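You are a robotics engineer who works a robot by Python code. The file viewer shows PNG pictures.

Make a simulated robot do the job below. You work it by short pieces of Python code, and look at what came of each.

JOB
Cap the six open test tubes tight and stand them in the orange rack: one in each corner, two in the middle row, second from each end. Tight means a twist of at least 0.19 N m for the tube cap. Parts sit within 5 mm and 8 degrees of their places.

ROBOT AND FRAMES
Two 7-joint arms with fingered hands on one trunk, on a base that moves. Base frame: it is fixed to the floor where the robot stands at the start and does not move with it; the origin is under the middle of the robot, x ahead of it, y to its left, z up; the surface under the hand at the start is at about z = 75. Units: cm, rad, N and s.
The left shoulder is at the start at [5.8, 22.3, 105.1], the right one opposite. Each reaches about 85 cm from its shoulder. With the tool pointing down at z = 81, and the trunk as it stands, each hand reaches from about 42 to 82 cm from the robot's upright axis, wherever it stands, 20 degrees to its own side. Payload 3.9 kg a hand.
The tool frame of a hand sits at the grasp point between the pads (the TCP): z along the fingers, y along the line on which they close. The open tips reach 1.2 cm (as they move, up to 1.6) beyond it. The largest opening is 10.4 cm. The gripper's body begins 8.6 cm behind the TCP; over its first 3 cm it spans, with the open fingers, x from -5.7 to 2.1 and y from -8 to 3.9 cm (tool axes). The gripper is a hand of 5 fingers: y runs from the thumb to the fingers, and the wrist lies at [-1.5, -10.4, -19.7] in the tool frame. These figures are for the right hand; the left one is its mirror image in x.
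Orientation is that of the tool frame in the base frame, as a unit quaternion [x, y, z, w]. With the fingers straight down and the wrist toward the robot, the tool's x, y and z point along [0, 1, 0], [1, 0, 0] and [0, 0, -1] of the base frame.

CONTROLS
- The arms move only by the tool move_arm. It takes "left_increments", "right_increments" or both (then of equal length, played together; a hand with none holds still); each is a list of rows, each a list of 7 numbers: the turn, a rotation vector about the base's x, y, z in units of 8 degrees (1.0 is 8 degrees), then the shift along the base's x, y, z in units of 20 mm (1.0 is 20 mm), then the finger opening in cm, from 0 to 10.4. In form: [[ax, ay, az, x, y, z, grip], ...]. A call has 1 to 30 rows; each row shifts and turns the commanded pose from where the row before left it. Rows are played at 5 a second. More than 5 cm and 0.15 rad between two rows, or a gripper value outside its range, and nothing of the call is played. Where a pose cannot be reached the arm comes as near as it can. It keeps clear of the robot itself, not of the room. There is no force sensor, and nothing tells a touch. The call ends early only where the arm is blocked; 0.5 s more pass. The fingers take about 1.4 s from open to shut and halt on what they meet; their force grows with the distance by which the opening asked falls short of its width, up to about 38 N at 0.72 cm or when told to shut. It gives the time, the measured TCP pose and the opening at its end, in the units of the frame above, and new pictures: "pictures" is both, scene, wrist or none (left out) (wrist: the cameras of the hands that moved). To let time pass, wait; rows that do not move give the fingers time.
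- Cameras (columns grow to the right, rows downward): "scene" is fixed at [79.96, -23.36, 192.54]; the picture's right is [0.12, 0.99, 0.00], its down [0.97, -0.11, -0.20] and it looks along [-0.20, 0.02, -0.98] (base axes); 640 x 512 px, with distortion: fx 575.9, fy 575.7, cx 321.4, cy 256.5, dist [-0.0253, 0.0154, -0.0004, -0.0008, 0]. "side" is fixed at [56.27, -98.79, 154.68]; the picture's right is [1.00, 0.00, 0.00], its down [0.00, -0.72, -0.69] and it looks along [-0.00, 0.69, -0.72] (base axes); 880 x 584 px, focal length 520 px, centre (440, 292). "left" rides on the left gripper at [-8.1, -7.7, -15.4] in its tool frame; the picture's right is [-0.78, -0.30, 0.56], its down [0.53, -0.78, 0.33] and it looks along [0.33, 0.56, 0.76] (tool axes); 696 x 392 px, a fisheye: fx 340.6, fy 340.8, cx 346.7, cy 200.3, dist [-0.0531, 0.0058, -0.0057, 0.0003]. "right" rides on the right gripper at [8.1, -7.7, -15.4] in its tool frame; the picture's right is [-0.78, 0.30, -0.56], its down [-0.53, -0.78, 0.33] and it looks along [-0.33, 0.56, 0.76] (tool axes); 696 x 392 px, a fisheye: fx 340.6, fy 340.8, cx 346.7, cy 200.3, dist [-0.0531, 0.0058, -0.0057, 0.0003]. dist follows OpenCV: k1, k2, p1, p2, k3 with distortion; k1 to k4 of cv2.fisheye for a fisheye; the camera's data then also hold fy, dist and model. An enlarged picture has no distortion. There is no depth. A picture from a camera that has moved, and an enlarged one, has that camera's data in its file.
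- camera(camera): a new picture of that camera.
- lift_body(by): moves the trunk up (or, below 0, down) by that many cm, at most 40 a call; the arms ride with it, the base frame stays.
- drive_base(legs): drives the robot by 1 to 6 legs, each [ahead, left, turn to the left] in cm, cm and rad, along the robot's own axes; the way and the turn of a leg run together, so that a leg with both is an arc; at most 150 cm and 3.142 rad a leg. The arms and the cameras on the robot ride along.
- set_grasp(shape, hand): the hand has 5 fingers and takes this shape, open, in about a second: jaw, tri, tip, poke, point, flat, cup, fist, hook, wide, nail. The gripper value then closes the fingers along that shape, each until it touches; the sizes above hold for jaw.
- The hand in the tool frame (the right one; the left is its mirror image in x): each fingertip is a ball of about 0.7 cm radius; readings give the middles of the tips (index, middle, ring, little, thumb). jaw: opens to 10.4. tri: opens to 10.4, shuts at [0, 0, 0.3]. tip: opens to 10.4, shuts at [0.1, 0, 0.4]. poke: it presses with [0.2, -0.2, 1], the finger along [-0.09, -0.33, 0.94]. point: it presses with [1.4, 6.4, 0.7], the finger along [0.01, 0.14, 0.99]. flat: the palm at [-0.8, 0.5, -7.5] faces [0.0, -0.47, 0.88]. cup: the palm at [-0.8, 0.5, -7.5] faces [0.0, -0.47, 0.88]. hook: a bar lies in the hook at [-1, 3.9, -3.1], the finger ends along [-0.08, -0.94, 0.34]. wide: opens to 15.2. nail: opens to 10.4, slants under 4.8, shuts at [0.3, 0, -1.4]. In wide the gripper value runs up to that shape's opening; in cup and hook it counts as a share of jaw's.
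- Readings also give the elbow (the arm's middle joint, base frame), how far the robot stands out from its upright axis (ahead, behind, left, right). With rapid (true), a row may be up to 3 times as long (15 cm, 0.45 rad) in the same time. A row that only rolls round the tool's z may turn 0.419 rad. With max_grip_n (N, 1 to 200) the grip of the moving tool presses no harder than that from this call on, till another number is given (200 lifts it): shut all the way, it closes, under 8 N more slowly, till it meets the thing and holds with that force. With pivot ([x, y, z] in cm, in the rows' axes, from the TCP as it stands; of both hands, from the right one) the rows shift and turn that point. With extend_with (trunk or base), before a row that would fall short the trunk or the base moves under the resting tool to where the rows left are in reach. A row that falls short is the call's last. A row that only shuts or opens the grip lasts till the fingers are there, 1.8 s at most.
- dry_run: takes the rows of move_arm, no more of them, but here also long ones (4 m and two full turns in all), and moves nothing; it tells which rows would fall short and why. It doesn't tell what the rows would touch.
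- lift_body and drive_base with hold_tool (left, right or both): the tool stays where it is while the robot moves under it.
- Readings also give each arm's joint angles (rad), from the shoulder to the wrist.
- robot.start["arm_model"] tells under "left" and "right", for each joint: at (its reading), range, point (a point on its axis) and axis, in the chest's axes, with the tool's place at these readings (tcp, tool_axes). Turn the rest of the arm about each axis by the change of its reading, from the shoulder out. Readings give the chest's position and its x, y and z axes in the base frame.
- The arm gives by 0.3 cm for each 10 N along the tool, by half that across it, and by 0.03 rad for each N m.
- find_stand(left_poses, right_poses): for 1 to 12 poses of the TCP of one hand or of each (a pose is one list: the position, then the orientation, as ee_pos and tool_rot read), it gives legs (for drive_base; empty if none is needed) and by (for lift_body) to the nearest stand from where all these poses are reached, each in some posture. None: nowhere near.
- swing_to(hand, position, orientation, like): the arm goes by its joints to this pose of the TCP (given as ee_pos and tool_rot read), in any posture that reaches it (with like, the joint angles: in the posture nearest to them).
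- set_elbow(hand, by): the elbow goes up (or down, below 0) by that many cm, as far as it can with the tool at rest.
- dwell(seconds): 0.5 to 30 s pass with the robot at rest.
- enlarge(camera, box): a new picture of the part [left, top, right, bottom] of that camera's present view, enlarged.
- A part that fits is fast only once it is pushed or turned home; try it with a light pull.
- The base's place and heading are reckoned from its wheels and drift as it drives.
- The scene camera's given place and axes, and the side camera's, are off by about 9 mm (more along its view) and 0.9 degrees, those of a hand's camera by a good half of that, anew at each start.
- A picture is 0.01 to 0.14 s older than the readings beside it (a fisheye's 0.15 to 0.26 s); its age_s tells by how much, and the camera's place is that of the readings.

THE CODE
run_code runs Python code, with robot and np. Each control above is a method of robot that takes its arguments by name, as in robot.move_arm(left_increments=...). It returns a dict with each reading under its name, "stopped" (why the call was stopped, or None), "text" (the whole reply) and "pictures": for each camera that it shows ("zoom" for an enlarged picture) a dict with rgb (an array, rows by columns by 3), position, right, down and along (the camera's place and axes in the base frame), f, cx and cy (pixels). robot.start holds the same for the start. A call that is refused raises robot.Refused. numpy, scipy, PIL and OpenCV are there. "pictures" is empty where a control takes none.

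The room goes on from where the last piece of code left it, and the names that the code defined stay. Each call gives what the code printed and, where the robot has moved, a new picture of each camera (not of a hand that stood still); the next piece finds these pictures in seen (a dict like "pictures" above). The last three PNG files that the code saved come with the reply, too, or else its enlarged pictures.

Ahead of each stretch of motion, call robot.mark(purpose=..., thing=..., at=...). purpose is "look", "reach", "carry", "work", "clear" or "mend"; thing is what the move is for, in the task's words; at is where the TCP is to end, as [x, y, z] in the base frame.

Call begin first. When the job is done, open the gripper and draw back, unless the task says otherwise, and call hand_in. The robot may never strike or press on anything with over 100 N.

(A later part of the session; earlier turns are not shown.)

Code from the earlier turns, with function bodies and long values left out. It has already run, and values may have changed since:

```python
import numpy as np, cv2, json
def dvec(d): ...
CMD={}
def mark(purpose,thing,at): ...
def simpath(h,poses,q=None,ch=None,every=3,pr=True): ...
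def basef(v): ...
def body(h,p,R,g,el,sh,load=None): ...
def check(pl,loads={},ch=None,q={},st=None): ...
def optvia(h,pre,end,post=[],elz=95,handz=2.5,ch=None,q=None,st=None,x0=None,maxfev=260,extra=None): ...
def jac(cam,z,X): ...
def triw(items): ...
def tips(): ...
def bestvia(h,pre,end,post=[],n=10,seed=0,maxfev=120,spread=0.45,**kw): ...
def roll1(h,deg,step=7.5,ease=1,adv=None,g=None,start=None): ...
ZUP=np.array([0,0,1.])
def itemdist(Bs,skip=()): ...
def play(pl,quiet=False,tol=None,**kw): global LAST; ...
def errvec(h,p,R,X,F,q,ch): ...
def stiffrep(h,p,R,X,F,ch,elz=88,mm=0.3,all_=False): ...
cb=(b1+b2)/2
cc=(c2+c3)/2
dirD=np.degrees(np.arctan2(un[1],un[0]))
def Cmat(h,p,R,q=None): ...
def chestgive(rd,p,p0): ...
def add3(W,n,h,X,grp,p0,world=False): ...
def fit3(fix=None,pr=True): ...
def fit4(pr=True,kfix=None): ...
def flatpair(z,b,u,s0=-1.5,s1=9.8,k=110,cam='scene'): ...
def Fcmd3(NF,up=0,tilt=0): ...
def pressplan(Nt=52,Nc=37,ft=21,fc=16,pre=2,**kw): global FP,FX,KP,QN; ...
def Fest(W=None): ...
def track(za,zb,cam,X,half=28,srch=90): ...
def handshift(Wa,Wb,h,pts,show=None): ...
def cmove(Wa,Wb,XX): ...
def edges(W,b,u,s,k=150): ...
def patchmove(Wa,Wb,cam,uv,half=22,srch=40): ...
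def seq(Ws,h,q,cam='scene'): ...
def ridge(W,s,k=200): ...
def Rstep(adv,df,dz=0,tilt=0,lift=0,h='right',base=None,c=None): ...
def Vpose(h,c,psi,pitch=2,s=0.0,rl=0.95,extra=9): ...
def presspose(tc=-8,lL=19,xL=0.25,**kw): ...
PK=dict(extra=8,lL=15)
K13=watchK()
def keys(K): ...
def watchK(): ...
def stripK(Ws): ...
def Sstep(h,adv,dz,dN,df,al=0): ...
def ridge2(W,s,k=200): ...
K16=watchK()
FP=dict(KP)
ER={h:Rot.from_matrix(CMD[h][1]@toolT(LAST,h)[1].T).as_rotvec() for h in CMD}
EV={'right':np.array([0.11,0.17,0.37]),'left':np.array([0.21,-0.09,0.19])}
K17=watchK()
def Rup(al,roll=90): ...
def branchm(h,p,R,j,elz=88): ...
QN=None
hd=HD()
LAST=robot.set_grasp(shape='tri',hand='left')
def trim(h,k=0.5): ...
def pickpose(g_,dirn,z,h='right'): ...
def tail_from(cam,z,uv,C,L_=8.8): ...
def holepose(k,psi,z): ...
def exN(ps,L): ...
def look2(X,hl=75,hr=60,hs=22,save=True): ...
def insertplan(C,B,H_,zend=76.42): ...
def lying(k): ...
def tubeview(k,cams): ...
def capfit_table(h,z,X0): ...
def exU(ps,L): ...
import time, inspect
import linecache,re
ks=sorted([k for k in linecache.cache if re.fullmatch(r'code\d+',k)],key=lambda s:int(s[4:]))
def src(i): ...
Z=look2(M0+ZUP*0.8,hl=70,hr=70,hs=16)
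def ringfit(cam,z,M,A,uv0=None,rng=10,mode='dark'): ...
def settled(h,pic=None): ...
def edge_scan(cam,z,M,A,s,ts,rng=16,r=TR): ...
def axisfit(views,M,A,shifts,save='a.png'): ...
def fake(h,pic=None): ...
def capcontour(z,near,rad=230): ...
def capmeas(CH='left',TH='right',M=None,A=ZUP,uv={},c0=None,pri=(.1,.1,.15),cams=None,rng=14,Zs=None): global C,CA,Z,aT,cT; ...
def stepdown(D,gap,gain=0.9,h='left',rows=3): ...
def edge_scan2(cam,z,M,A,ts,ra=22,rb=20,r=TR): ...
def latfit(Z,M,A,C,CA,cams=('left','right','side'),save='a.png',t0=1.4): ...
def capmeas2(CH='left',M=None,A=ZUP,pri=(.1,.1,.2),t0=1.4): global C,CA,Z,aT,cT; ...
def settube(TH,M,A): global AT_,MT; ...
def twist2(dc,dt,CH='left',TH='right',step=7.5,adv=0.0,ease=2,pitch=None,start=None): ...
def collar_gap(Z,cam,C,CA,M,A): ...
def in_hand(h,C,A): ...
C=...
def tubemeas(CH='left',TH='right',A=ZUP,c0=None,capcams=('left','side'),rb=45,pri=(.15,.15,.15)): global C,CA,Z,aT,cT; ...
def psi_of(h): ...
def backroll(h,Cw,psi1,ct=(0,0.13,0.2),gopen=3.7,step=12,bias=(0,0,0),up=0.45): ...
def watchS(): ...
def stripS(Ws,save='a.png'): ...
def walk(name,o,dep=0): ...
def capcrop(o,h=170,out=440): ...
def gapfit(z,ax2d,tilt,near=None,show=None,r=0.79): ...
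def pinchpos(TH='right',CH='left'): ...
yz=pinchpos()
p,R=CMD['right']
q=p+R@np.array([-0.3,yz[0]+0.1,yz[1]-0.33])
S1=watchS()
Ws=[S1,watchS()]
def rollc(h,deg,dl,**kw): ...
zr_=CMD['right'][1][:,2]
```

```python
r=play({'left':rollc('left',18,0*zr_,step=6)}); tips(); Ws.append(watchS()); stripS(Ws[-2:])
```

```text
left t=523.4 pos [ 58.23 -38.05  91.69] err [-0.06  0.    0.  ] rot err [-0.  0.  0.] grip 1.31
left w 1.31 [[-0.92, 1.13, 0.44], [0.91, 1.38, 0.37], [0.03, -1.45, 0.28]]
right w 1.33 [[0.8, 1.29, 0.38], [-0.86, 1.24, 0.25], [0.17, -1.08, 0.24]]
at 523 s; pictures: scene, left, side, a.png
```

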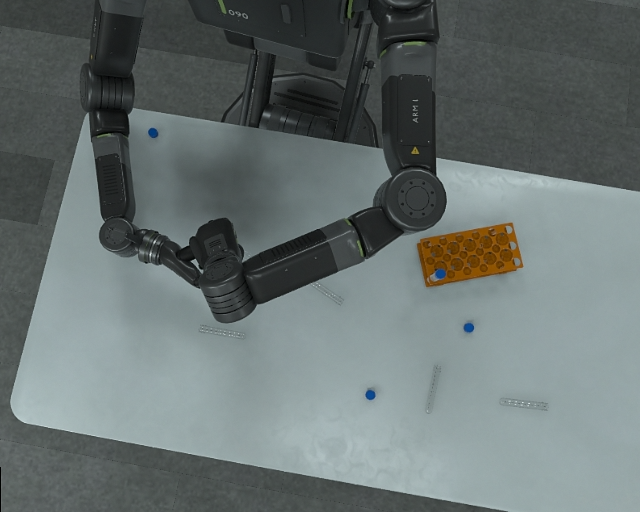

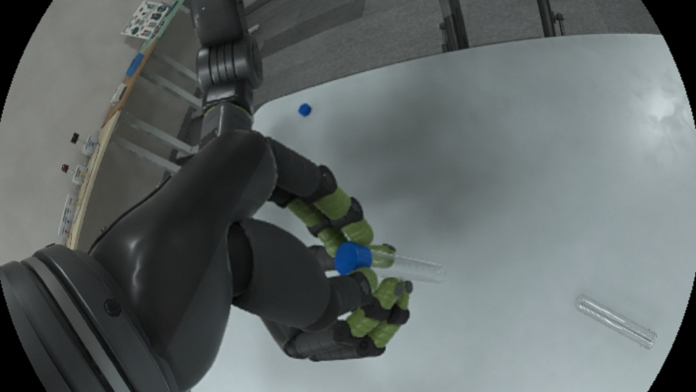

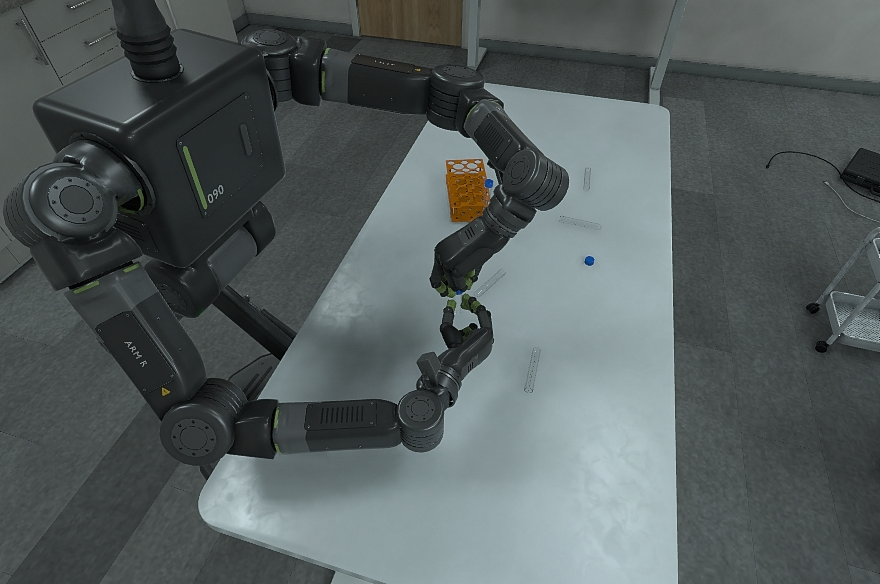

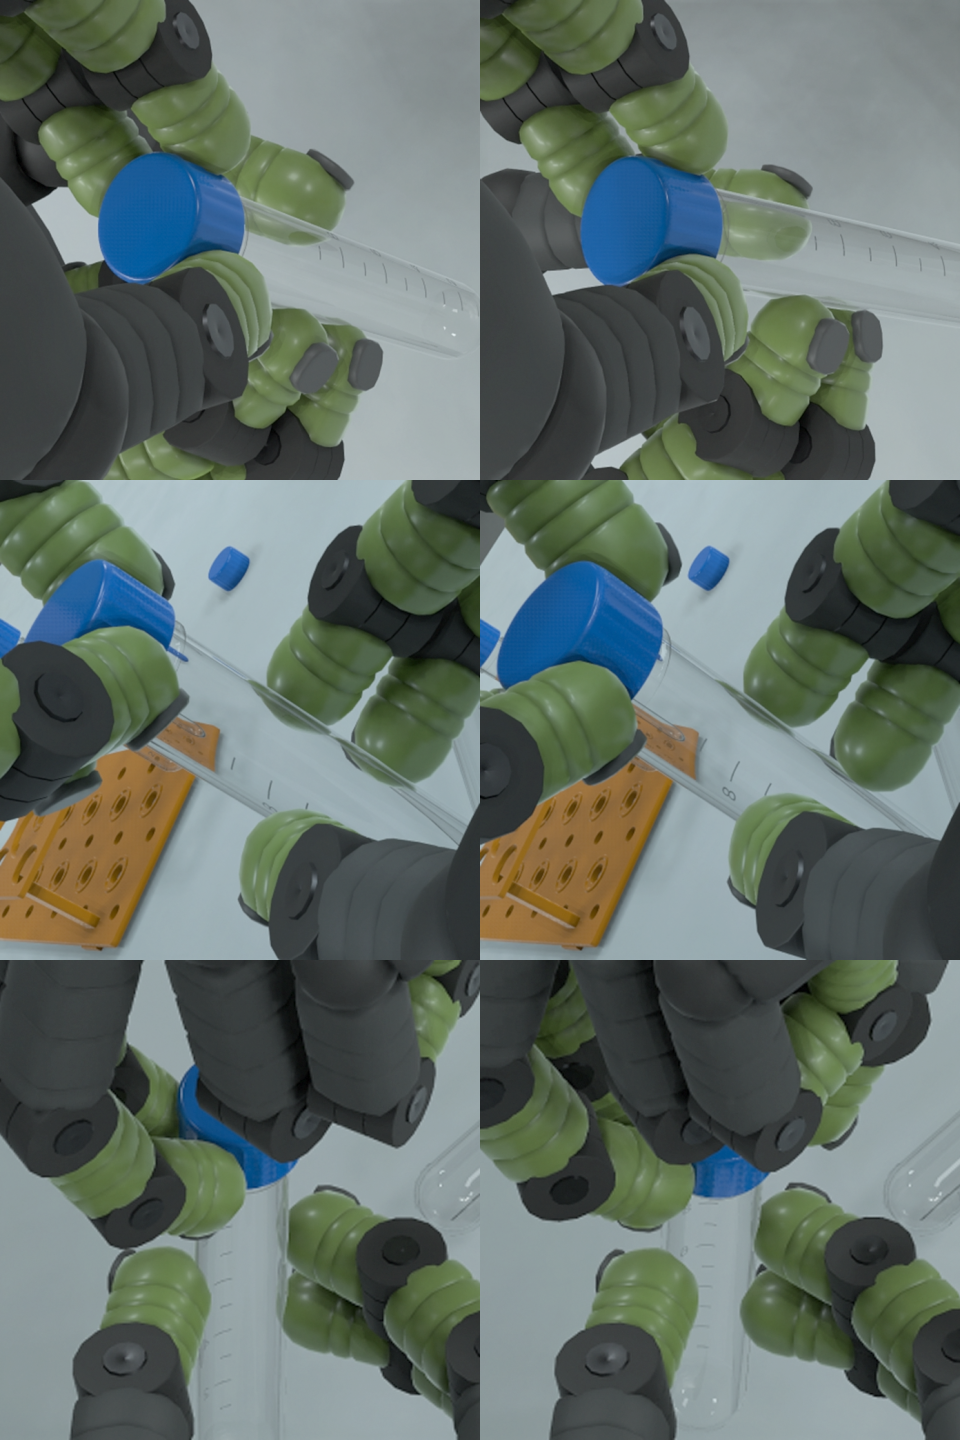

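```python
p,R=CMD['right']; mark('reach','test tube',p); r=play({'right':[(p,R,0.0),(p,R,2.6)]},max_grip_n=8); tips()
cT=np.array([0,0.08,0.28]); A2=tubemeas(pri=(.15,.15,.15),rb=45,capcams=('left',)); x_,a_=in_hand('right',C,A2); yz=pinchpos()
```

```text
right t=525.0 pos [ 58.3  -38.23  87.41] err [-0.2   0.08 -0.13] rot err [-0.    0.01 -0.  ] grip 2.47
left w 1.25 [[-0.96, 1.08, 0.33], [0.91, 1.38, 0.37], [0.03, -1.45, 0.28]]
right w 2.47 [[0.87, 2.0, 0.37], [-0.91, 1.96, 0.43], [0.03, -2.16, 0.31]]
cap centre [0.03 0.07 0.21] +- [0.05 0.04 0.09] tilt deg (x,y) [1.1 3.6] +- [2.2 2.4] shifts [-0.  0.] cost 4.5
tube axis deg [-0.7 -7.7] resid [ 0.7  1.1 -0.8] offsets px [np.float64(-8.25), np.float64(-5.0), np.float64(-10.5)]
tube in right [0.   0.16 0.64] axis [ 0.99 -0.05 -0.13] cap at x=4.09
tube in right [-0.15  0.17] (prior [-0.01  0.11] ) cap at x 4.09
at 525 s; pictures: scene, right, side, a.png
```

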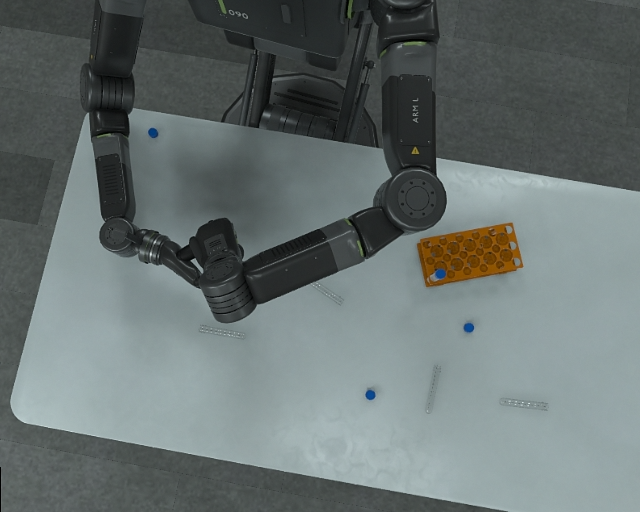

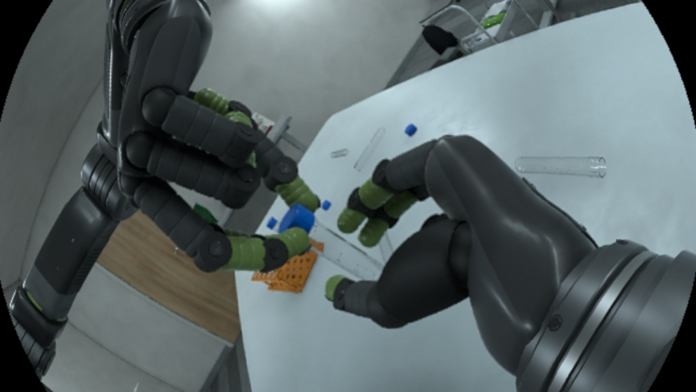

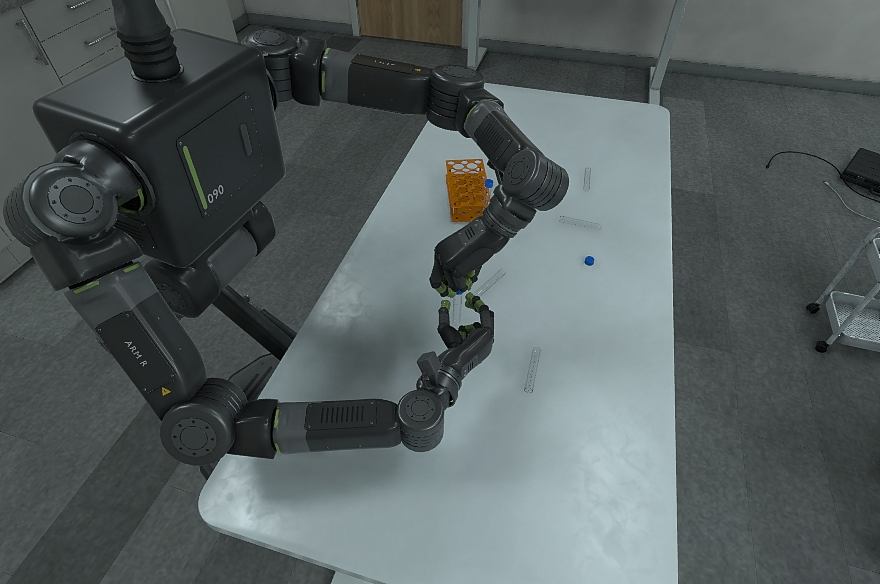

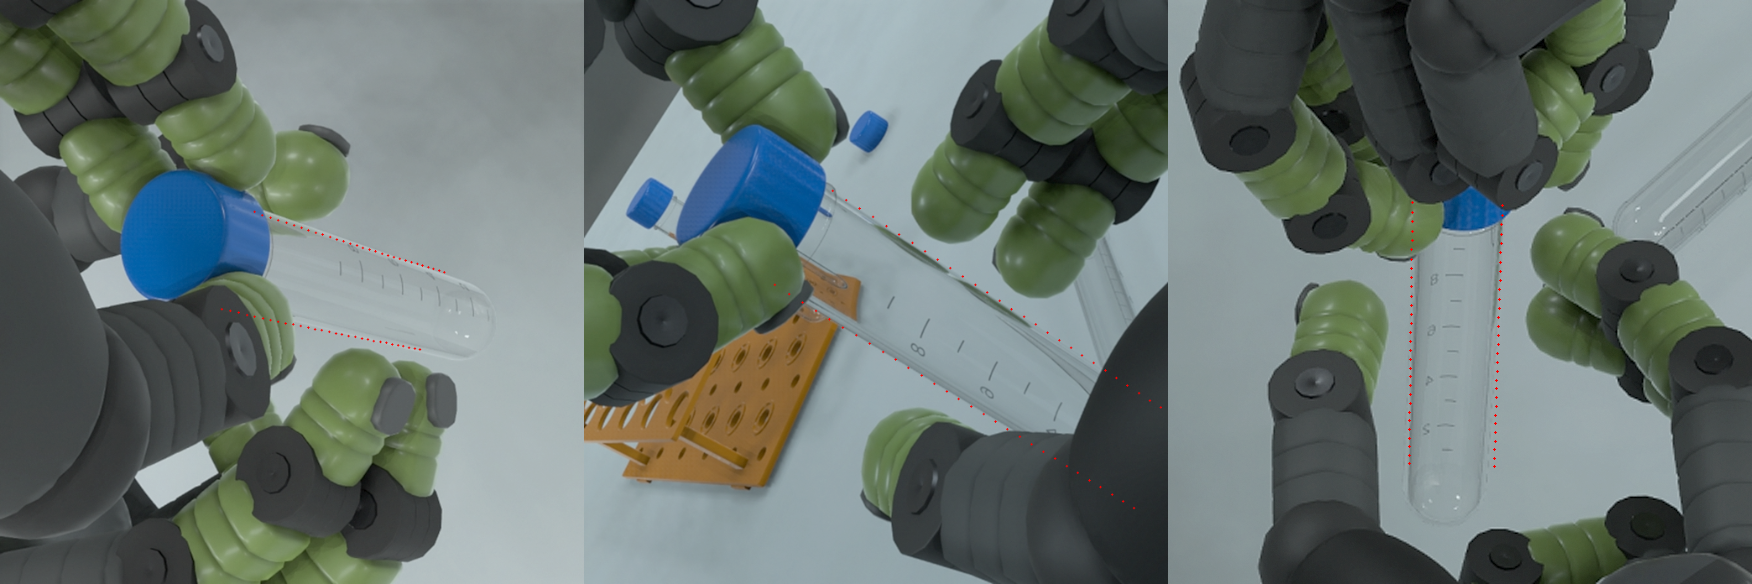

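```python
def pinchpos(A=ZUP,TH='right',CH='left'):
    p,R=settled(TH); rows=[];rhs=[]; x0=(R.T@(C-p))[0]; t0=abs(x0/(A@R[:,0])); X=C-A*t0; ims=[]
    for cam in(TH,CH,'side'):
        n,a,b,e=edge_scan2(cam,Z[cam],C,A,np.arange(1.2,8.3,0.04),ra=16,rb=25); J=n@jac(cam,Z[cam],X); w={TH:1/0.03,CH:1/0.12,'side':1/0.1}[cam]/np.linalg.norm(J)
        rows.append([J@R[:,1]*w,J@R[:,2]*w]); rhs.append((a+b*t0/8.26)*w); print(cam,a,b,end=' | ')
    d=np.linalg.lstsq(np.vstack([rows,np.eye(2)/0.15]),np.r_[rhs,0,0],rcond=None)[0]; t=R.T@(X-p); print('tube in',TH,(t[1:]+d).round(2),'(prior',t[1:].round(2),') cap at x %.2f'%x0); return t[1:]+d
yz=pinchpos(A2)
B1=tail_from('left',Z['left'],(452*696/584,320*696/584),C); B2=tail_from('side',Z['side'],(1446-1168+148,486),C); print((C-B1)/8.8,(C-B2)/8.8)
B=triw([('left',Z['left'],(452*696/584,320*696/584)),('side',Z['side'],(1446-1168+148,486))]); print(np.linalg.norm(C-B),(C-B)/np.linalg.norm(C-B))
```

```text
right -4.5 3.5 | left -14.5 17.5 | side -7.0 -5.0 | tube in right [0.09 0.58] (prior [0.16 0.64] ) cap at x 4.09
[ 0.01 -0.04  1.  ] [ 0.02 -0.    1.  ]
tri [ 58.3  -37.88  82.49] resid [0.03, 0.03]
9.046645475488491 [ 0.02 -0.02  1.  ]
at 525 s; pictures: none, as the robot has not moved
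```

```python
p,R=CMD['right']; q=p+R@np.array([0,0.05,0.08]); r=play({'right':[(p,R,2.6),(q,R,2.2),(q,R,0.0)]},max_grip_n=8); tips()
S1=watchS(); stripS([Ws[0],S1])
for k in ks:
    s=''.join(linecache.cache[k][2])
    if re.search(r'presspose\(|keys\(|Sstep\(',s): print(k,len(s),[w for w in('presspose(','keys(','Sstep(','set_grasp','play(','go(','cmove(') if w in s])
```

```text
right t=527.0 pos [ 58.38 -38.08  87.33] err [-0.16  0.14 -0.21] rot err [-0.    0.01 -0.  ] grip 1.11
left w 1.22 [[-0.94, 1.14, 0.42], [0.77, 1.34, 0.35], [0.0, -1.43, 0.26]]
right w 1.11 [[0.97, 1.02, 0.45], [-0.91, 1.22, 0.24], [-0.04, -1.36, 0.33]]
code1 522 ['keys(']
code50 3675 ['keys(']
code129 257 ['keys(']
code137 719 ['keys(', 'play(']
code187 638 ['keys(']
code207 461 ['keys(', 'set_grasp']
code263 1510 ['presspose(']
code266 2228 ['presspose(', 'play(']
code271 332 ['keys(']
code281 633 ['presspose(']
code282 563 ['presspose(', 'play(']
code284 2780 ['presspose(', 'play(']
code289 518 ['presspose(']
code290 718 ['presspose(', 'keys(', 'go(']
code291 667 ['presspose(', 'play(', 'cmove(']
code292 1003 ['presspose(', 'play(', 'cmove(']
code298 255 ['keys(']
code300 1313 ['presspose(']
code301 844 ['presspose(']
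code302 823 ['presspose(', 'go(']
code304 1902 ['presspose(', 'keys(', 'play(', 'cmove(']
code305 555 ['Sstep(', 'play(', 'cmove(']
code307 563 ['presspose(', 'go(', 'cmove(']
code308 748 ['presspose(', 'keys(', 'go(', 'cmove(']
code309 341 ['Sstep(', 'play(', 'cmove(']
at 527 s; pictures: scene, right, side, a.png
```

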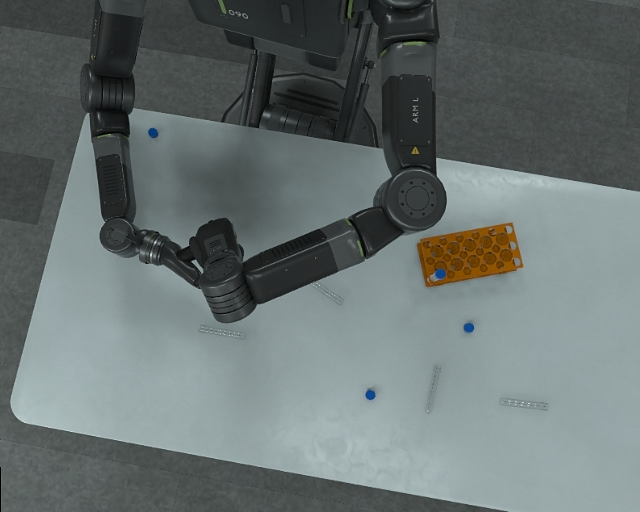

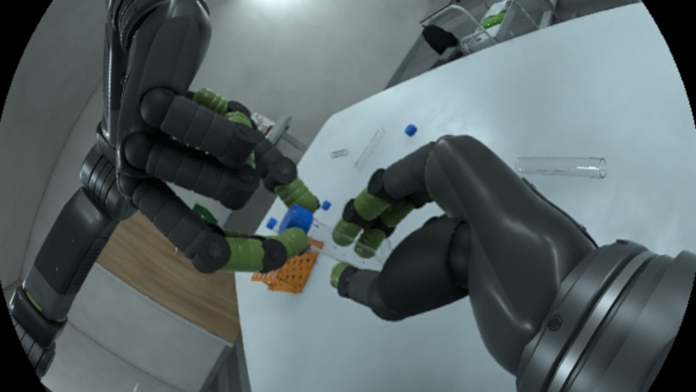

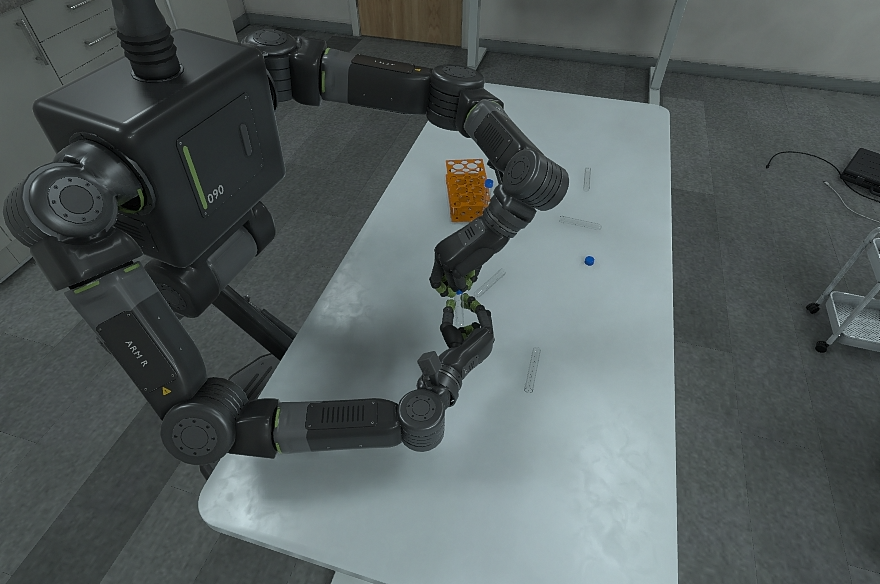

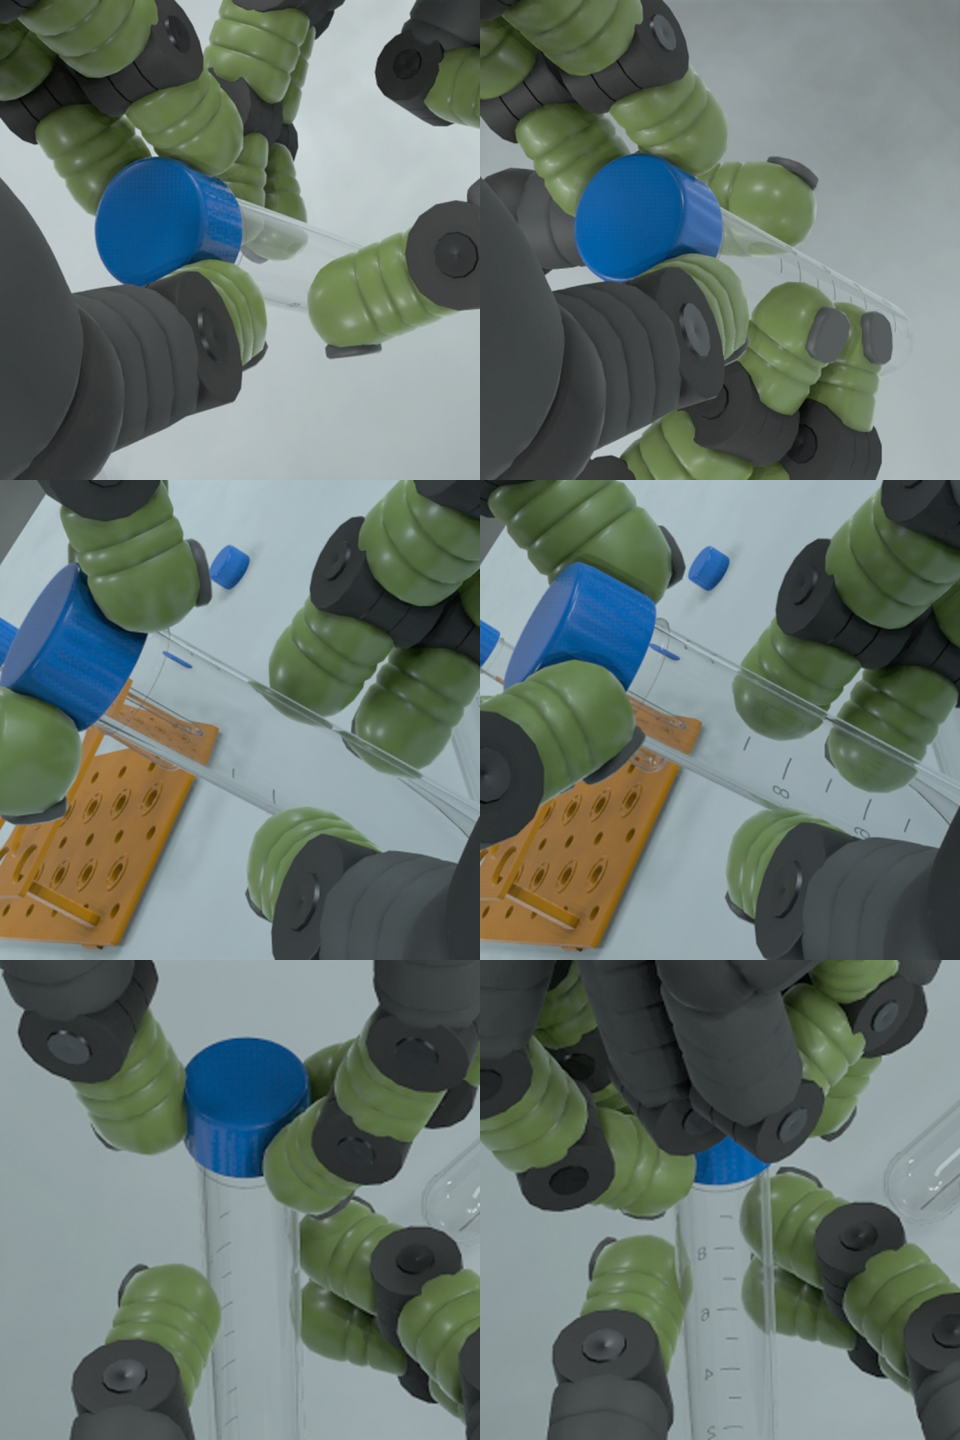

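```python
p,R=CMD['right']; q=p+R@np.array([0,0.0,-0.3]); r=play({'right':[(p,R,0.0),(p,R,2.4),(q,R,2.4),(q,R,2.2),(q,R,0.0)]},max_grip_n=7); tips()
S1=watchS(); stripS([Ws[0],S1])
```

```text
right t=529.7 pos [ 58.43 -38.43  87.39] err [-0.17  0.09 -0.15] rot err [-0.    0.01 -0.  ] grip 1.05
left w 1.21 [[-0.94, 1.14, 0.42], [0.77, 1.34, 0.35], [0.0, -1.43, 0.26]]
right w 1.05 [[0.9, 1.21, 0.38], [-0.94, 1.19, 0.38], [-0.02, -1.4, 0.31]]
at 530 s; pictures: scene, side, a.png
```

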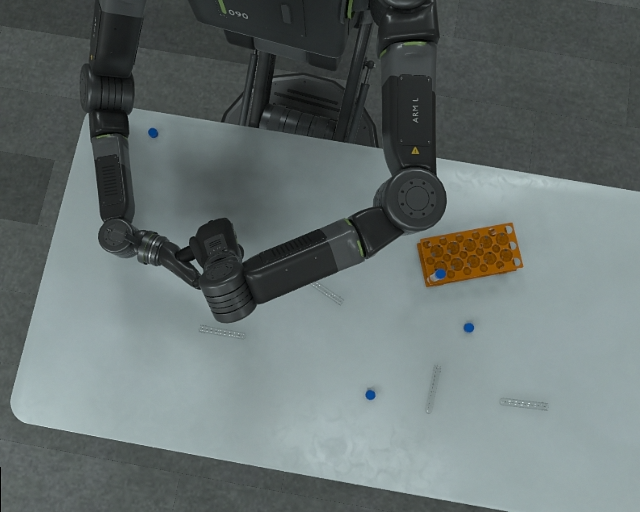

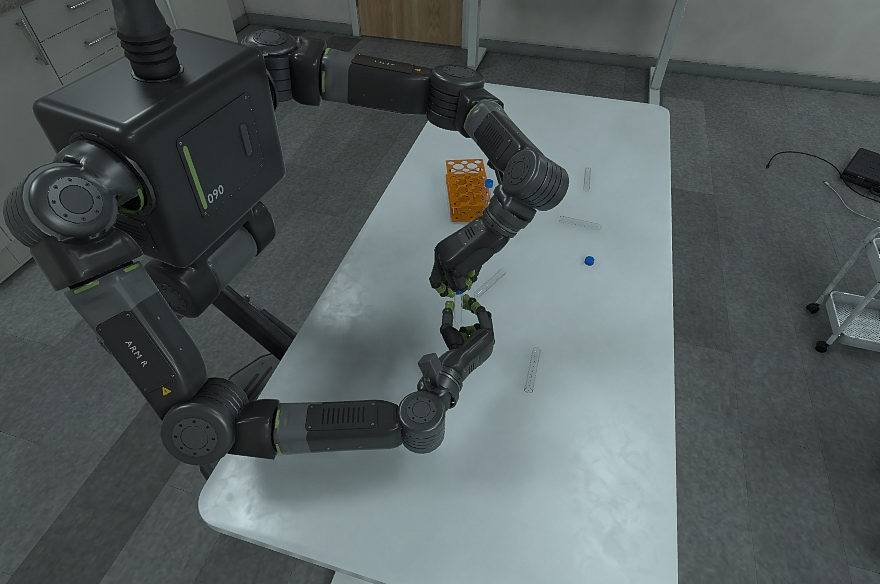

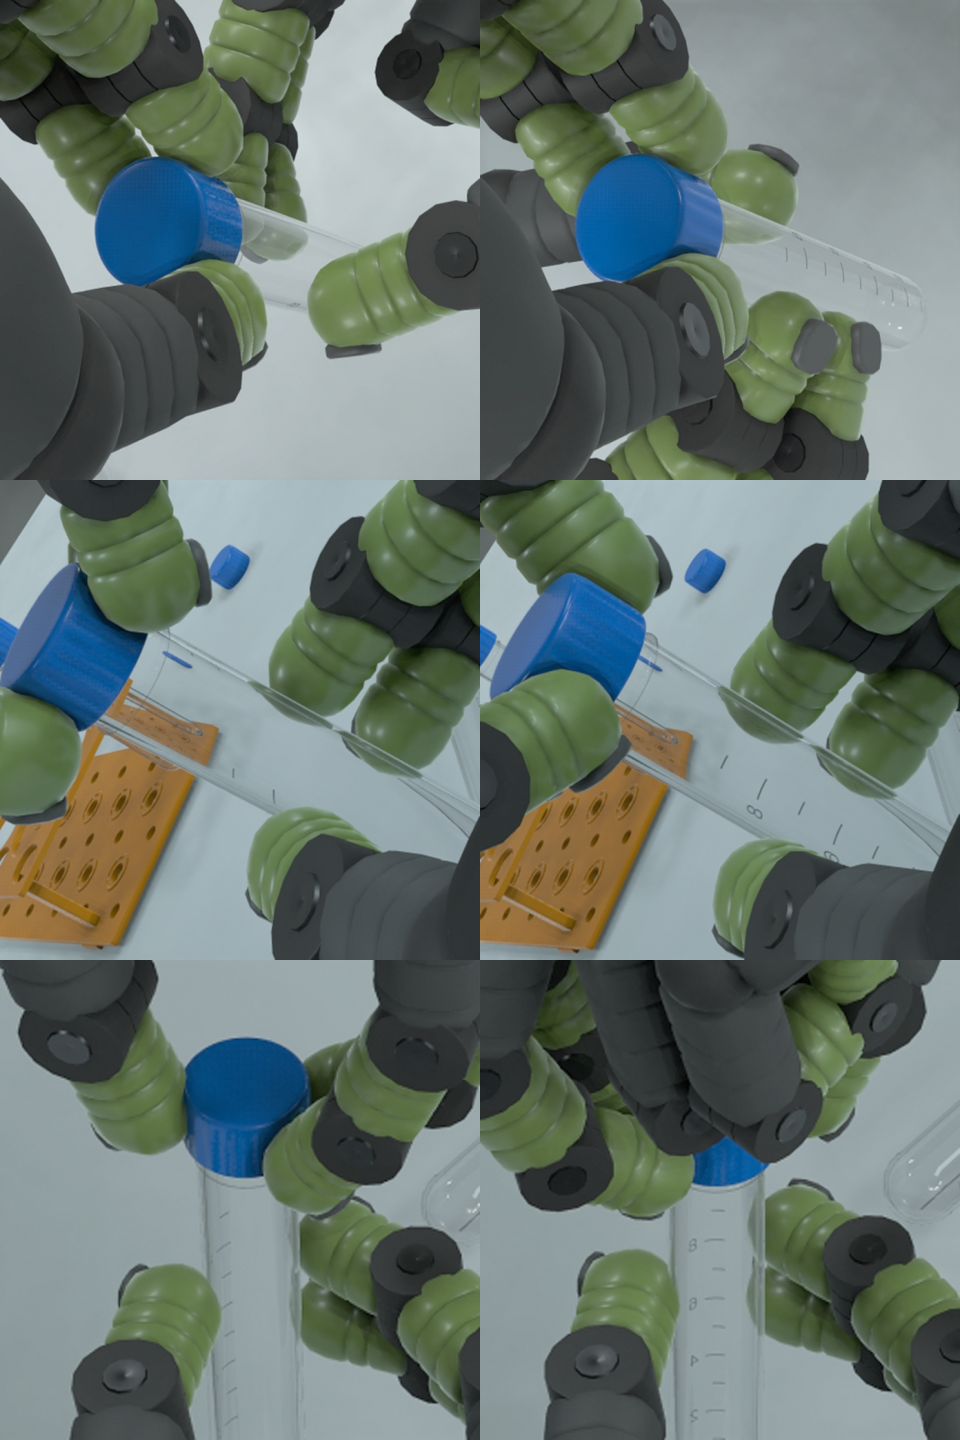

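```python
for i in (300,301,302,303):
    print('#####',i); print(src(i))
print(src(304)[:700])
print('cb',cb,'cc',cc,'dirD-hd',dirD-hd,'rel base',((cb+cc)/2-basef([0,0,0]))@np.c_[dvec(hd),dvec(hd+90)], PK, EV, ER, QN)
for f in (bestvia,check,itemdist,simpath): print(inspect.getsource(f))
```

```text
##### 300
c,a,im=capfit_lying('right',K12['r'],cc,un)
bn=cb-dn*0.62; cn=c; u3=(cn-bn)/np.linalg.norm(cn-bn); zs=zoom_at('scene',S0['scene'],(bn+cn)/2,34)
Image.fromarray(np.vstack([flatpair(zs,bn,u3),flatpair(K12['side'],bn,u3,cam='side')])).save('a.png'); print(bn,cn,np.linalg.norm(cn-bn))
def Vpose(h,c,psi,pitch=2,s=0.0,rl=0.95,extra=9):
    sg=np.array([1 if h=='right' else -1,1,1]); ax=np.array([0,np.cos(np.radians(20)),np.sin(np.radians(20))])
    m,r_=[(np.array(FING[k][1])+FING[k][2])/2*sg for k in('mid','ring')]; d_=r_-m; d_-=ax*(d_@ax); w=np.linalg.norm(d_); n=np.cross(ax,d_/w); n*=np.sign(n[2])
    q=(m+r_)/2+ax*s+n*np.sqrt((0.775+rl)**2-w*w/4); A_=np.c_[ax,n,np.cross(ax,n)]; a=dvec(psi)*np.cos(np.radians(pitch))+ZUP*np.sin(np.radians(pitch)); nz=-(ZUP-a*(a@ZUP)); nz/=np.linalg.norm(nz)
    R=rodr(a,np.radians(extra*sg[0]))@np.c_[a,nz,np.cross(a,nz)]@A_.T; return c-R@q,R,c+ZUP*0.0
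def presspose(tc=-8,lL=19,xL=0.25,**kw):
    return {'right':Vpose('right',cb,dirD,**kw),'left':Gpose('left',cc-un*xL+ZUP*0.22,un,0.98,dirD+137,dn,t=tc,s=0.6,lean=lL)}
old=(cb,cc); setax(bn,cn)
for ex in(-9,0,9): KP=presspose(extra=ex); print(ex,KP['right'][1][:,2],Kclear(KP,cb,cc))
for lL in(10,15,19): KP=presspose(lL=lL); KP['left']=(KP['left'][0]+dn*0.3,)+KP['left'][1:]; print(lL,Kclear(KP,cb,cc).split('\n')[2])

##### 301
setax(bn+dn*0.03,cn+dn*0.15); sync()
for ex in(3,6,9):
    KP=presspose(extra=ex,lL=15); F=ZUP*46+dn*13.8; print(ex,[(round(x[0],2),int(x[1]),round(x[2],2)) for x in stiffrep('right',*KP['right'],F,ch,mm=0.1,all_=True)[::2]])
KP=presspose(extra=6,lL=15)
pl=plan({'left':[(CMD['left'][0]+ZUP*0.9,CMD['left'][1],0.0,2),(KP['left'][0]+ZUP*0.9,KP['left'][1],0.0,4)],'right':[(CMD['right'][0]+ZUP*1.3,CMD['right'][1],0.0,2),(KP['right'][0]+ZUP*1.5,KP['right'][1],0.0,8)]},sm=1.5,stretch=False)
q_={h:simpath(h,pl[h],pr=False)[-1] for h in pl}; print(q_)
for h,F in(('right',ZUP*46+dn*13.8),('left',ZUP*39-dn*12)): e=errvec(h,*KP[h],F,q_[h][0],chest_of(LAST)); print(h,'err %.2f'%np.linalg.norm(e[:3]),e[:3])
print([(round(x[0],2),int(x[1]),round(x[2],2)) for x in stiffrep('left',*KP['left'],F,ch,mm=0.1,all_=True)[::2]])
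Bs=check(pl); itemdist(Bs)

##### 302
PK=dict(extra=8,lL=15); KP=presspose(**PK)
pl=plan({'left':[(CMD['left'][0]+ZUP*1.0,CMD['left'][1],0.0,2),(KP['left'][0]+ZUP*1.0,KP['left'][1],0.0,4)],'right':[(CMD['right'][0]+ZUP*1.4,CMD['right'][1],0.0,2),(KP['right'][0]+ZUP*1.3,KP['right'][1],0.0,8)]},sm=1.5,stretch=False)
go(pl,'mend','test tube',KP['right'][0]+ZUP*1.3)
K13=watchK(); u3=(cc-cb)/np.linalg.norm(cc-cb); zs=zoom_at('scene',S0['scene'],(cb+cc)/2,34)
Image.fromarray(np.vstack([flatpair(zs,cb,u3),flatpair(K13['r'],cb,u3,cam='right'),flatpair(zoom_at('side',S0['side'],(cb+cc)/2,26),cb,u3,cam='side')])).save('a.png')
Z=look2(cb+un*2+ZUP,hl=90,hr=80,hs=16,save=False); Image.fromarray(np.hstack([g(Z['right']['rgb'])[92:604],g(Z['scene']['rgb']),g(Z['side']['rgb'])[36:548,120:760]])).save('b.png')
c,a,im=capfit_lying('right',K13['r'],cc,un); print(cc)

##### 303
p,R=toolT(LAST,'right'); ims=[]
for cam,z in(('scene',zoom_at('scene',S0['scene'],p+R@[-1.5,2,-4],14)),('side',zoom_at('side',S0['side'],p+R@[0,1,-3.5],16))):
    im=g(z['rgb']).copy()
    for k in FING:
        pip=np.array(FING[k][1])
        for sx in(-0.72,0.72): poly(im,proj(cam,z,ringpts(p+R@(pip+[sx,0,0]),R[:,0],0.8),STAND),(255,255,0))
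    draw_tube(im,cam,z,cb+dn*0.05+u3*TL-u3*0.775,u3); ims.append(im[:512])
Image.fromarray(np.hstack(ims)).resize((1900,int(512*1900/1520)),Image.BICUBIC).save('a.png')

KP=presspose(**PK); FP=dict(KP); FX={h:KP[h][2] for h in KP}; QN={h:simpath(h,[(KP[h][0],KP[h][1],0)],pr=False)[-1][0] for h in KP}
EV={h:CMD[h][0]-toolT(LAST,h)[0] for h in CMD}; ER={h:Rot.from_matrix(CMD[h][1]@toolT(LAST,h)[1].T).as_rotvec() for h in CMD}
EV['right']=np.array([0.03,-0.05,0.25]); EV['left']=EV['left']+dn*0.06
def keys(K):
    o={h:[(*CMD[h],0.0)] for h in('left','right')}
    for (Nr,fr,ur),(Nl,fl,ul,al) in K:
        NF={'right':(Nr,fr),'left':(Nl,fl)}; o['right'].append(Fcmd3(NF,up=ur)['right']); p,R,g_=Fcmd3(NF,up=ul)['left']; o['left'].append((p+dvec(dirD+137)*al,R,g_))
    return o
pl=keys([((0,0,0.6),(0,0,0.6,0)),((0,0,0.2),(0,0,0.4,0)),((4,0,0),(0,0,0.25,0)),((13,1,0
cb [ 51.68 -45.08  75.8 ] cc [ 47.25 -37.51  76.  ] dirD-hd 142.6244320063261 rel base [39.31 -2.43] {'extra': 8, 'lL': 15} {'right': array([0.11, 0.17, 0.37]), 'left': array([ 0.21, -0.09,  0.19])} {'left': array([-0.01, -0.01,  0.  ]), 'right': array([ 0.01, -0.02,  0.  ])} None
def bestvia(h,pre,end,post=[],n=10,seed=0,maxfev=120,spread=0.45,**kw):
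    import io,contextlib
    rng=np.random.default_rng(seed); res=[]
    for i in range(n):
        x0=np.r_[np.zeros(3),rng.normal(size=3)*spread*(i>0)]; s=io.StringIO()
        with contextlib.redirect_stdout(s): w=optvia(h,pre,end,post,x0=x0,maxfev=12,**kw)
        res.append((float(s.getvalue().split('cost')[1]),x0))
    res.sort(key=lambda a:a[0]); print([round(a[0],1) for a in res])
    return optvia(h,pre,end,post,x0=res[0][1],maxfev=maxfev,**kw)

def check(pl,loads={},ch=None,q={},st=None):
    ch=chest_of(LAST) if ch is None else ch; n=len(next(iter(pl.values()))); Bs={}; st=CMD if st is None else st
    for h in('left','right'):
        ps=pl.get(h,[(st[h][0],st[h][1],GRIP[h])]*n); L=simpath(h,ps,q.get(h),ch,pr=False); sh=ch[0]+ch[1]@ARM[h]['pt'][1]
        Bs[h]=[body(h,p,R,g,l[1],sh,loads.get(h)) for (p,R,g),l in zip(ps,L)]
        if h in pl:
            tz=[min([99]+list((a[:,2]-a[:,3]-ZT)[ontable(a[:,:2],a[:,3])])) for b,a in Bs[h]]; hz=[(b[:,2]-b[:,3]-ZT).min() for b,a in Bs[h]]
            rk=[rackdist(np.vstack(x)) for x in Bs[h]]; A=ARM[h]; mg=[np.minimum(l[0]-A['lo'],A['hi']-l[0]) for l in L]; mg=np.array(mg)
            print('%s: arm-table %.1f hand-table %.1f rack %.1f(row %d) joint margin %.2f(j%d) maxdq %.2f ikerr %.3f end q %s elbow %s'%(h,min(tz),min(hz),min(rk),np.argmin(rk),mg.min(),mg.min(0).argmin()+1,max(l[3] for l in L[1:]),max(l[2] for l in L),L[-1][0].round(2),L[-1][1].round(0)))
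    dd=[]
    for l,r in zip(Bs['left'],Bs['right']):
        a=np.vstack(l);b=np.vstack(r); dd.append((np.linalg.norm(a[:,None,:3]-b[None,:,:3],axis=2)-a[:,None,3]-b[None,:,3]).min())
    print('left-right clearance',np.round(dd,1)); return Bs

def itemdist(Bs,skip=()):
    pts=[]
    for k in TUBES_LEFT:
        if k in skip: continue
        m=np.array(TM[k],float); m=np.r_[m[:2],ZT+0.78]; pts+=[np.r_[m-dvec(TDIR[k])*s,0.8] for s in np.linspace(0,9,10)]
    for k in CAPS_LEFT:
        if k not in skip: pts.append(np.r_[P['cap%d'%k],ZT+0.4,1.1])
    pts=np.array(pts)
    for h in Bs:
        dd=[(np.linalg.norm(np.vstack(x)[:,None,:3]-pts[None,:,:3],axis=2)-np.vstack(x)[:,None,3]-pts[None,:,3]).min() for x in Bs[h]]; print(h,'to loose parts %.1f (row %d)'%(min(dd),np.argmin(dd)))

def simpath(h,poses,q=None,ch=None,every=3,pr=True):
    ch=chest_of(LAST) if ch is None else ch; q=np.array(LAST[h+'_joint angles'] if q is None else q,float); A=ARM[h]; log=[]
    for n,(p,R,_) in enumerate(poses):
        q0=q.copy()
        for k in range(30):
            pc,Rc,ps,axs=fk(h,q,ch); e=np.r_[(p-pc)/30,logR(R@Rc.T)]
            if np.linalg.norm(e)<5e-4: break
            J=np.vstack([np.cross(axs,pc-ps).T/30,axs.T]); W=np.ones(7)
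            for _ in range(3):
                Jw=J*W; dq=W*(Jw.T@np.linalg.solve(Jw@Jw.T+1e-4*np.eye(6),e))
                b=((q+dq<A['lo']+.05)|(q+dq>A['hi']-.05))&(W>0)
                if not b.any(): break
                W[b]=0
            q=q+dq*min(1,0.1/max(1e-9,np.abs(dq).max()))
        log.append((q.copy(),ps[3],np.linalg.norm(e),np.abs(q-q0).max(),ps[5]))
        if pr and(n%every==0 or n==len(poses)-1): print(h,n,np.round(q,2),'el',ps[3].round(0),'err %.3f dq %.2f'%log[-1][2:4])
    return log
at 530 s; pictures: none, as the robot has not moved
```

```python
for K in (K13,K16,K17): print(K['rd']['left_joint angles'],K['rd']['right_joint angles'],K['rd']['chest position'],K['rd']['left_elbow'],K['rd']['right_elbow'])
print(LAST['left_joint angles'],LAST['right_joint angles'],LAST['chest position'])
for h in FP: print(h,FP[h][0],FP[h][2], 'psi-hd',np.degrees(np.arctan2(FP[h][1][1,1],FP[h][1][0,1]))-hd,FP[h][1][:,2])
u=FP['left'][2]-FP['right'][2]; print('dir-hd',np.degrees(np.arctan2(u[1],u[0]))-hd,((FP['left'][2]+FP['right'][2])/2-basef([0,0,0]))@np.c_[dvec(hd),dvec(hd+90)])
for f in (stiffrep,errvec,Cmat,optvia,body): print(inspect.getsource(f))
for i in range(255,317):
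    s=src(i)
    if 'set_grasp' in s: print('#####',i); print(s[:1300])
```

```text
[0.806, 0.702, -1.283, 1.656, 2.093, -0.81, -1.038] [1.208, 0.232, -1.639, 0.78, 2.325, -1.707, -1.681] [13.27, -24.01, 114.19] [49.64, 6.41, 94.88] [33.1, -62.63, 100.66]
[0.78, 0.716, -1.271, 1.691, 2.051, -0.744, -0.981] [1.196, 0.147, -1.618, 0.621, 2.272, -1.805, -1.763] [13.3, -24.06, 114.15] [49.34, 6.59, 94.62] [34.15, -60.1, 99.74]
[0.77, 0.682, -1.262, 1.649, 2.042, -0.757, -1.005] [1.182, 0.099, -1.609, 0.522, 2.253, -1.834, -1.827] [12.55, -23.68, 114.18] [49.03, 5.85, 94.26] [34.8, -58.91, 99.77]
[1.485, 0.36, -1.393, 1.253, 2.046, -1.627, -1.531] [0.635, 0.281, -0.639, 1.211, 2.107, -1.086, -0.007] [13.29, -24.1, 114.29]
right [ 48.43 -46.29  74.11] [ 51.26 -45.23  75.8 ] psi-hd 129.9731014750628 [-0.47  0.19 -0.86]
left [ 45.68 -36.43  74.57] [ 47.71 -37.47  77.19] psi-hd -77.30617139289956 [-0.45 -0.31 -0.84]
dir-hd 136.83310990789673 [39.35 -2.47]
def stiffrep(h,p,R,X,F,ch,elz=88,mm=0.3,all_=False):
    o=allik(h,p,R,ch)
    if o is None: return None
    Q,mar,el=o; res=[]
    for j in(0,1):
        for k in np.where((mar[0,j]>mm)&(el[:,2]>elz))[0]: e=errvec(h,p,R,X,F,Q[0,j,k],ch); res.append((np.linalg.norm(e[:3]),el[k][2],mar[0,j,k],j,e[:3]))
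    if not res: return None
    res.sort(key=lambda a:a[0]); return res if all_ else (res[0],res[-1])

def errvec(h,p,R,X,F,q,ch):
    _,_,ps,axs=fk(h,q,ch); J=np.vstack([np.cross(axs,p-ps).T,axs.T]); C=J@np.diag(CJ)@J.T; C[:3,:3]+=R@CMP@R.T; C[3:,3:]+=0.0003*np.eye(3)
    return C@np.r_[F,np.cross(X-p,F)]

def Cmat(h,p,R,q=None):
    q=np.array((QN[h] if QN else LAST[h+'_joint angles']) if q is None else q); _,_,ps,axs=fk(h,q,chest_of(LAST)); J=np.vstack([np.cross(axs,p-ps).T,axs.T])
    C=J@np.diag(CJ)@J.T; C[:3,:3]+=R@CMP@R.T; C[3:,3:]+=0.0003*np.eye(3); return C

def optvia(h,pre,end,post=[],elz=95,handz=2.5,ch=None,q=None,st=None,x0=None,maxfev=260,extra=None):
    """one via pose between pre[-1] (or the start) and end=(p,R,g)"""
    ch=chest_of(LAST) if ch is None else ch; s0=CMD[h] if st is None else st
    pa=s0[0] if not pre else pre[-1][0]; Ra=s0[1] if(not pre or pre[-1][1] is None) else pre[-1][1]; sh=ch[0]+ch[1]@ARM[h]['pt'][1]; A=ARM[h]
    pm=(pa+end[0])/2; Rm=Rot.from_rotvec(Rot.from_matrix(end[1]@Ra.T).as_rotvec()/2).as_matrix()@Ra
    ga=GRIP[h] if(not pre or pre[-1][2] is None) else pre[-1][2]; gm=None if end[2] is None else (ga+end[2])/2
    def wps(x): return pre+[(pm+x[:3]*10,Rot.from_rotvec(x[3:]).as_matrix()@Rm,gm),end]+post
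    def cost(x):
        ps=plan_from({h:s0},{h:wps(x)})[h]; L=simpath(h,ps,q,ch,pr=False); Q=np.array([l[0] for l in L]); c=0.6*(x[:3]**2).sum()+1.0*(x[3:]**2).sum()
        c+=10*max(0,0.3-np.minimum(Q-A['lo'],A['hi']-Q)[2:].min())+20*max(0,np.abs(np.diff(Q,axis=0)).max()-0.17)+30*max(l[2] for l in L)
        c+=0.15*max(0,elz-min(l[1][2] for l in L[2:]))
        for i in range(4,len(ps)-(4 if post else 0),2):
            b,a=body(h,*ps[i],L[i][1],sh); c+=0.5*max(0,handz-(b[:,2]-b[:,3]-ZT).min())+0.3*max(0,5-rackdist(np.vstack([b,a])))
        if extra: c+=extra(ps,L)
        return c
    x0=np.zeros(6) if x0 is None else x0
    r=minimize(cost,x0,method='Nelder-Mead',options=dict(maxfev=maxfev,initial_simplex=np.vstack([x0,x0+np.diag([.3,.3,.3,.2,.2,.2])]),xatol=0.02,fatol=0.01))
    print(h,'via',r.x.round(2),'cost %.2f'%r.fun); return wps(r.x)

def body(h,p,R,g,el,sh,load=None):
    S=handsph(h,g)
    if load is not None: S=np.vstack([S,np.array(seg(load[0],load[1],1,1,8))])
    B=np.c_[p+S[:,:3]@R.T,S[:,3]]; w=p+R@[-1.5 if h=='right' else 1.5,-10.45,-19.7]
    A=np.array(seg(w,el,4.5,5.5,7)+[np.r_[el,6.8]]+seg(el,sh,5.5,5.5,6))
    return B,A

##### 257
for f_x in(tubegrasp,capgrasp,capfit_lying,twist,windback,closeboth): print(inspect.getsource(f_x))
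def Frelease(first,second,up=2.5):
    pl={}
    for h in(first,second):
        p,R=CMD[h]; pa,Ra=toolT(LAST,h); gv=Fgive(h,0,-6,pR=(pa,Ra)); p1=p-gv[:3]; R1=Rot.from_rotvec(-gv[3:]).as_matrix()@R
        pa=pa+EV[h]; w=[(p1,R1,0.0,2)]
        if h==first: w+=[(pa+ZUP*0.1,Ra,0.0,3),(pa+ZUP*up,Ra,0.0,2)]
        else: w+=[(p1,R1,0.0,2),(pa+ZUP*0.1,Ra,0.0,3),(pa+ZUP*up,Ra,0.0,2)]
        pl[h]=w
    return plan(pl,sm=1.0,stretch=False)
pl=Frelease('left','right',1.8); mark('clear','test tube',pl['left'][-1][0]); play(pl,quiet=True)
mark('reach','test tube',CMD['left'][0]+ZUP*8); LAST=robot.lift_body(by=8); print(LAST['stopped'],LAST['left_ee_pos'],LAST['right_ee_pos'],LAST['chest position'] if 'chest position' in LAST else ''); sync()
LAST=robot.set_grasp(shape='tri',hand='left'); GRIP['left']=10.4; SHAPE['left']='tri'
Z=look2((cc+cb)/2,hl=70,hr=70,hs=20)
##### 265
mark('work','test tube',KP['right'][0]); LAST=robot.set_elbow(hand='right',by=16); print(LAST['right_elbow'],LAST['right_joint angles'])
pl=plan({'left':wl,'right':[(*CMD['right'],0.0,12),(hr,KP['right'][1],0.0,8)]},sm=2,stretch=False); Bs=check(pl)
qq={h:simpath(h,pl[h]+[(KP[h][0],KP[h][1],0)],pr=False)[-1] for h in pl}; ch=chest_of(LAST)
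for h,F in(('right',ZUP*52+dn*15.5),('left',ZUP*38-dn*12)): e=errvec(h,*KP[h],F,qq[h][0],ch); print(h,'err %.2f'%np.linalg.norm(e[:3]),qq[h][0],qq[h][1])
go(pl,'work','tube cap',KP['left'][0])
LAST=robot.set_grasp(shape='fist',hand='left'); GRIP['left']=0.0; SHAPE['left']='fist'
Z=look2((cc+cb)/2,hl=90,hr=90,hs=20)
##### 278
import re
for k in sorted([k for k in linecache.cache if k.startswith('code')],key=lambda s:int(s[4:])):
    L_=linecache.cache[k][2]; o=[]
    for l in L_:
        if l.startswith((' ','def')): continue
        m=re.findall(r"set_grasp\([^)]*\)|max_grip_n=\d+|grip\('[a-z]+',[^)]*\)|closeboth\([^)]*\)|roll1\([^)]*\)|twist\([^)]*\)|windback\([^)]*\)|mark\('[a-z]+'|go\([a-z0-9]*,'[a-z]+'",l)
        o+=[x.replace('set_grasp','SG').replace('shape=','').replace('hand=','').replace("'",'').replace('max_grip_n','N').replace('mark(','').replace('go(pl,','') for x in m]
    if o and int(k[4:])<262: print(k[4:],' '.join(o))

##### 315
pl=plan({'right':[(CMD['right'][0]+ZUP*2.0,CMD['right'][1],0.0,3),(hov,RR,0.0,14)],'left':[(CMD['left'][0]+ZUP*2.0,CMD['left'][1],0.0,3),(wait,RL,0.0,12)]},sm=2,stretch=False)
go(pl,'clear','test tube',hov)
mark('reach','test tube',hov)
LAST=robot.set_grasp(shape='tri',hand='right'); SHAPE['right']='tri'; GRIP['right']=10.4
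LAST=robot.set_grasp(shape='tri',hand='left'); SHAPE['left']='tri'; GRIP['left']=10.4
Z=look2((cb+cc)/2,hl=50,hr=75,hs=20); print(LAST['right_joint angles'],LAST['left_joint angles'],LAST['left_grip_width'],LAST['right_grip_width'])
at 530 s; pictures: none, as the robot has not moved
```

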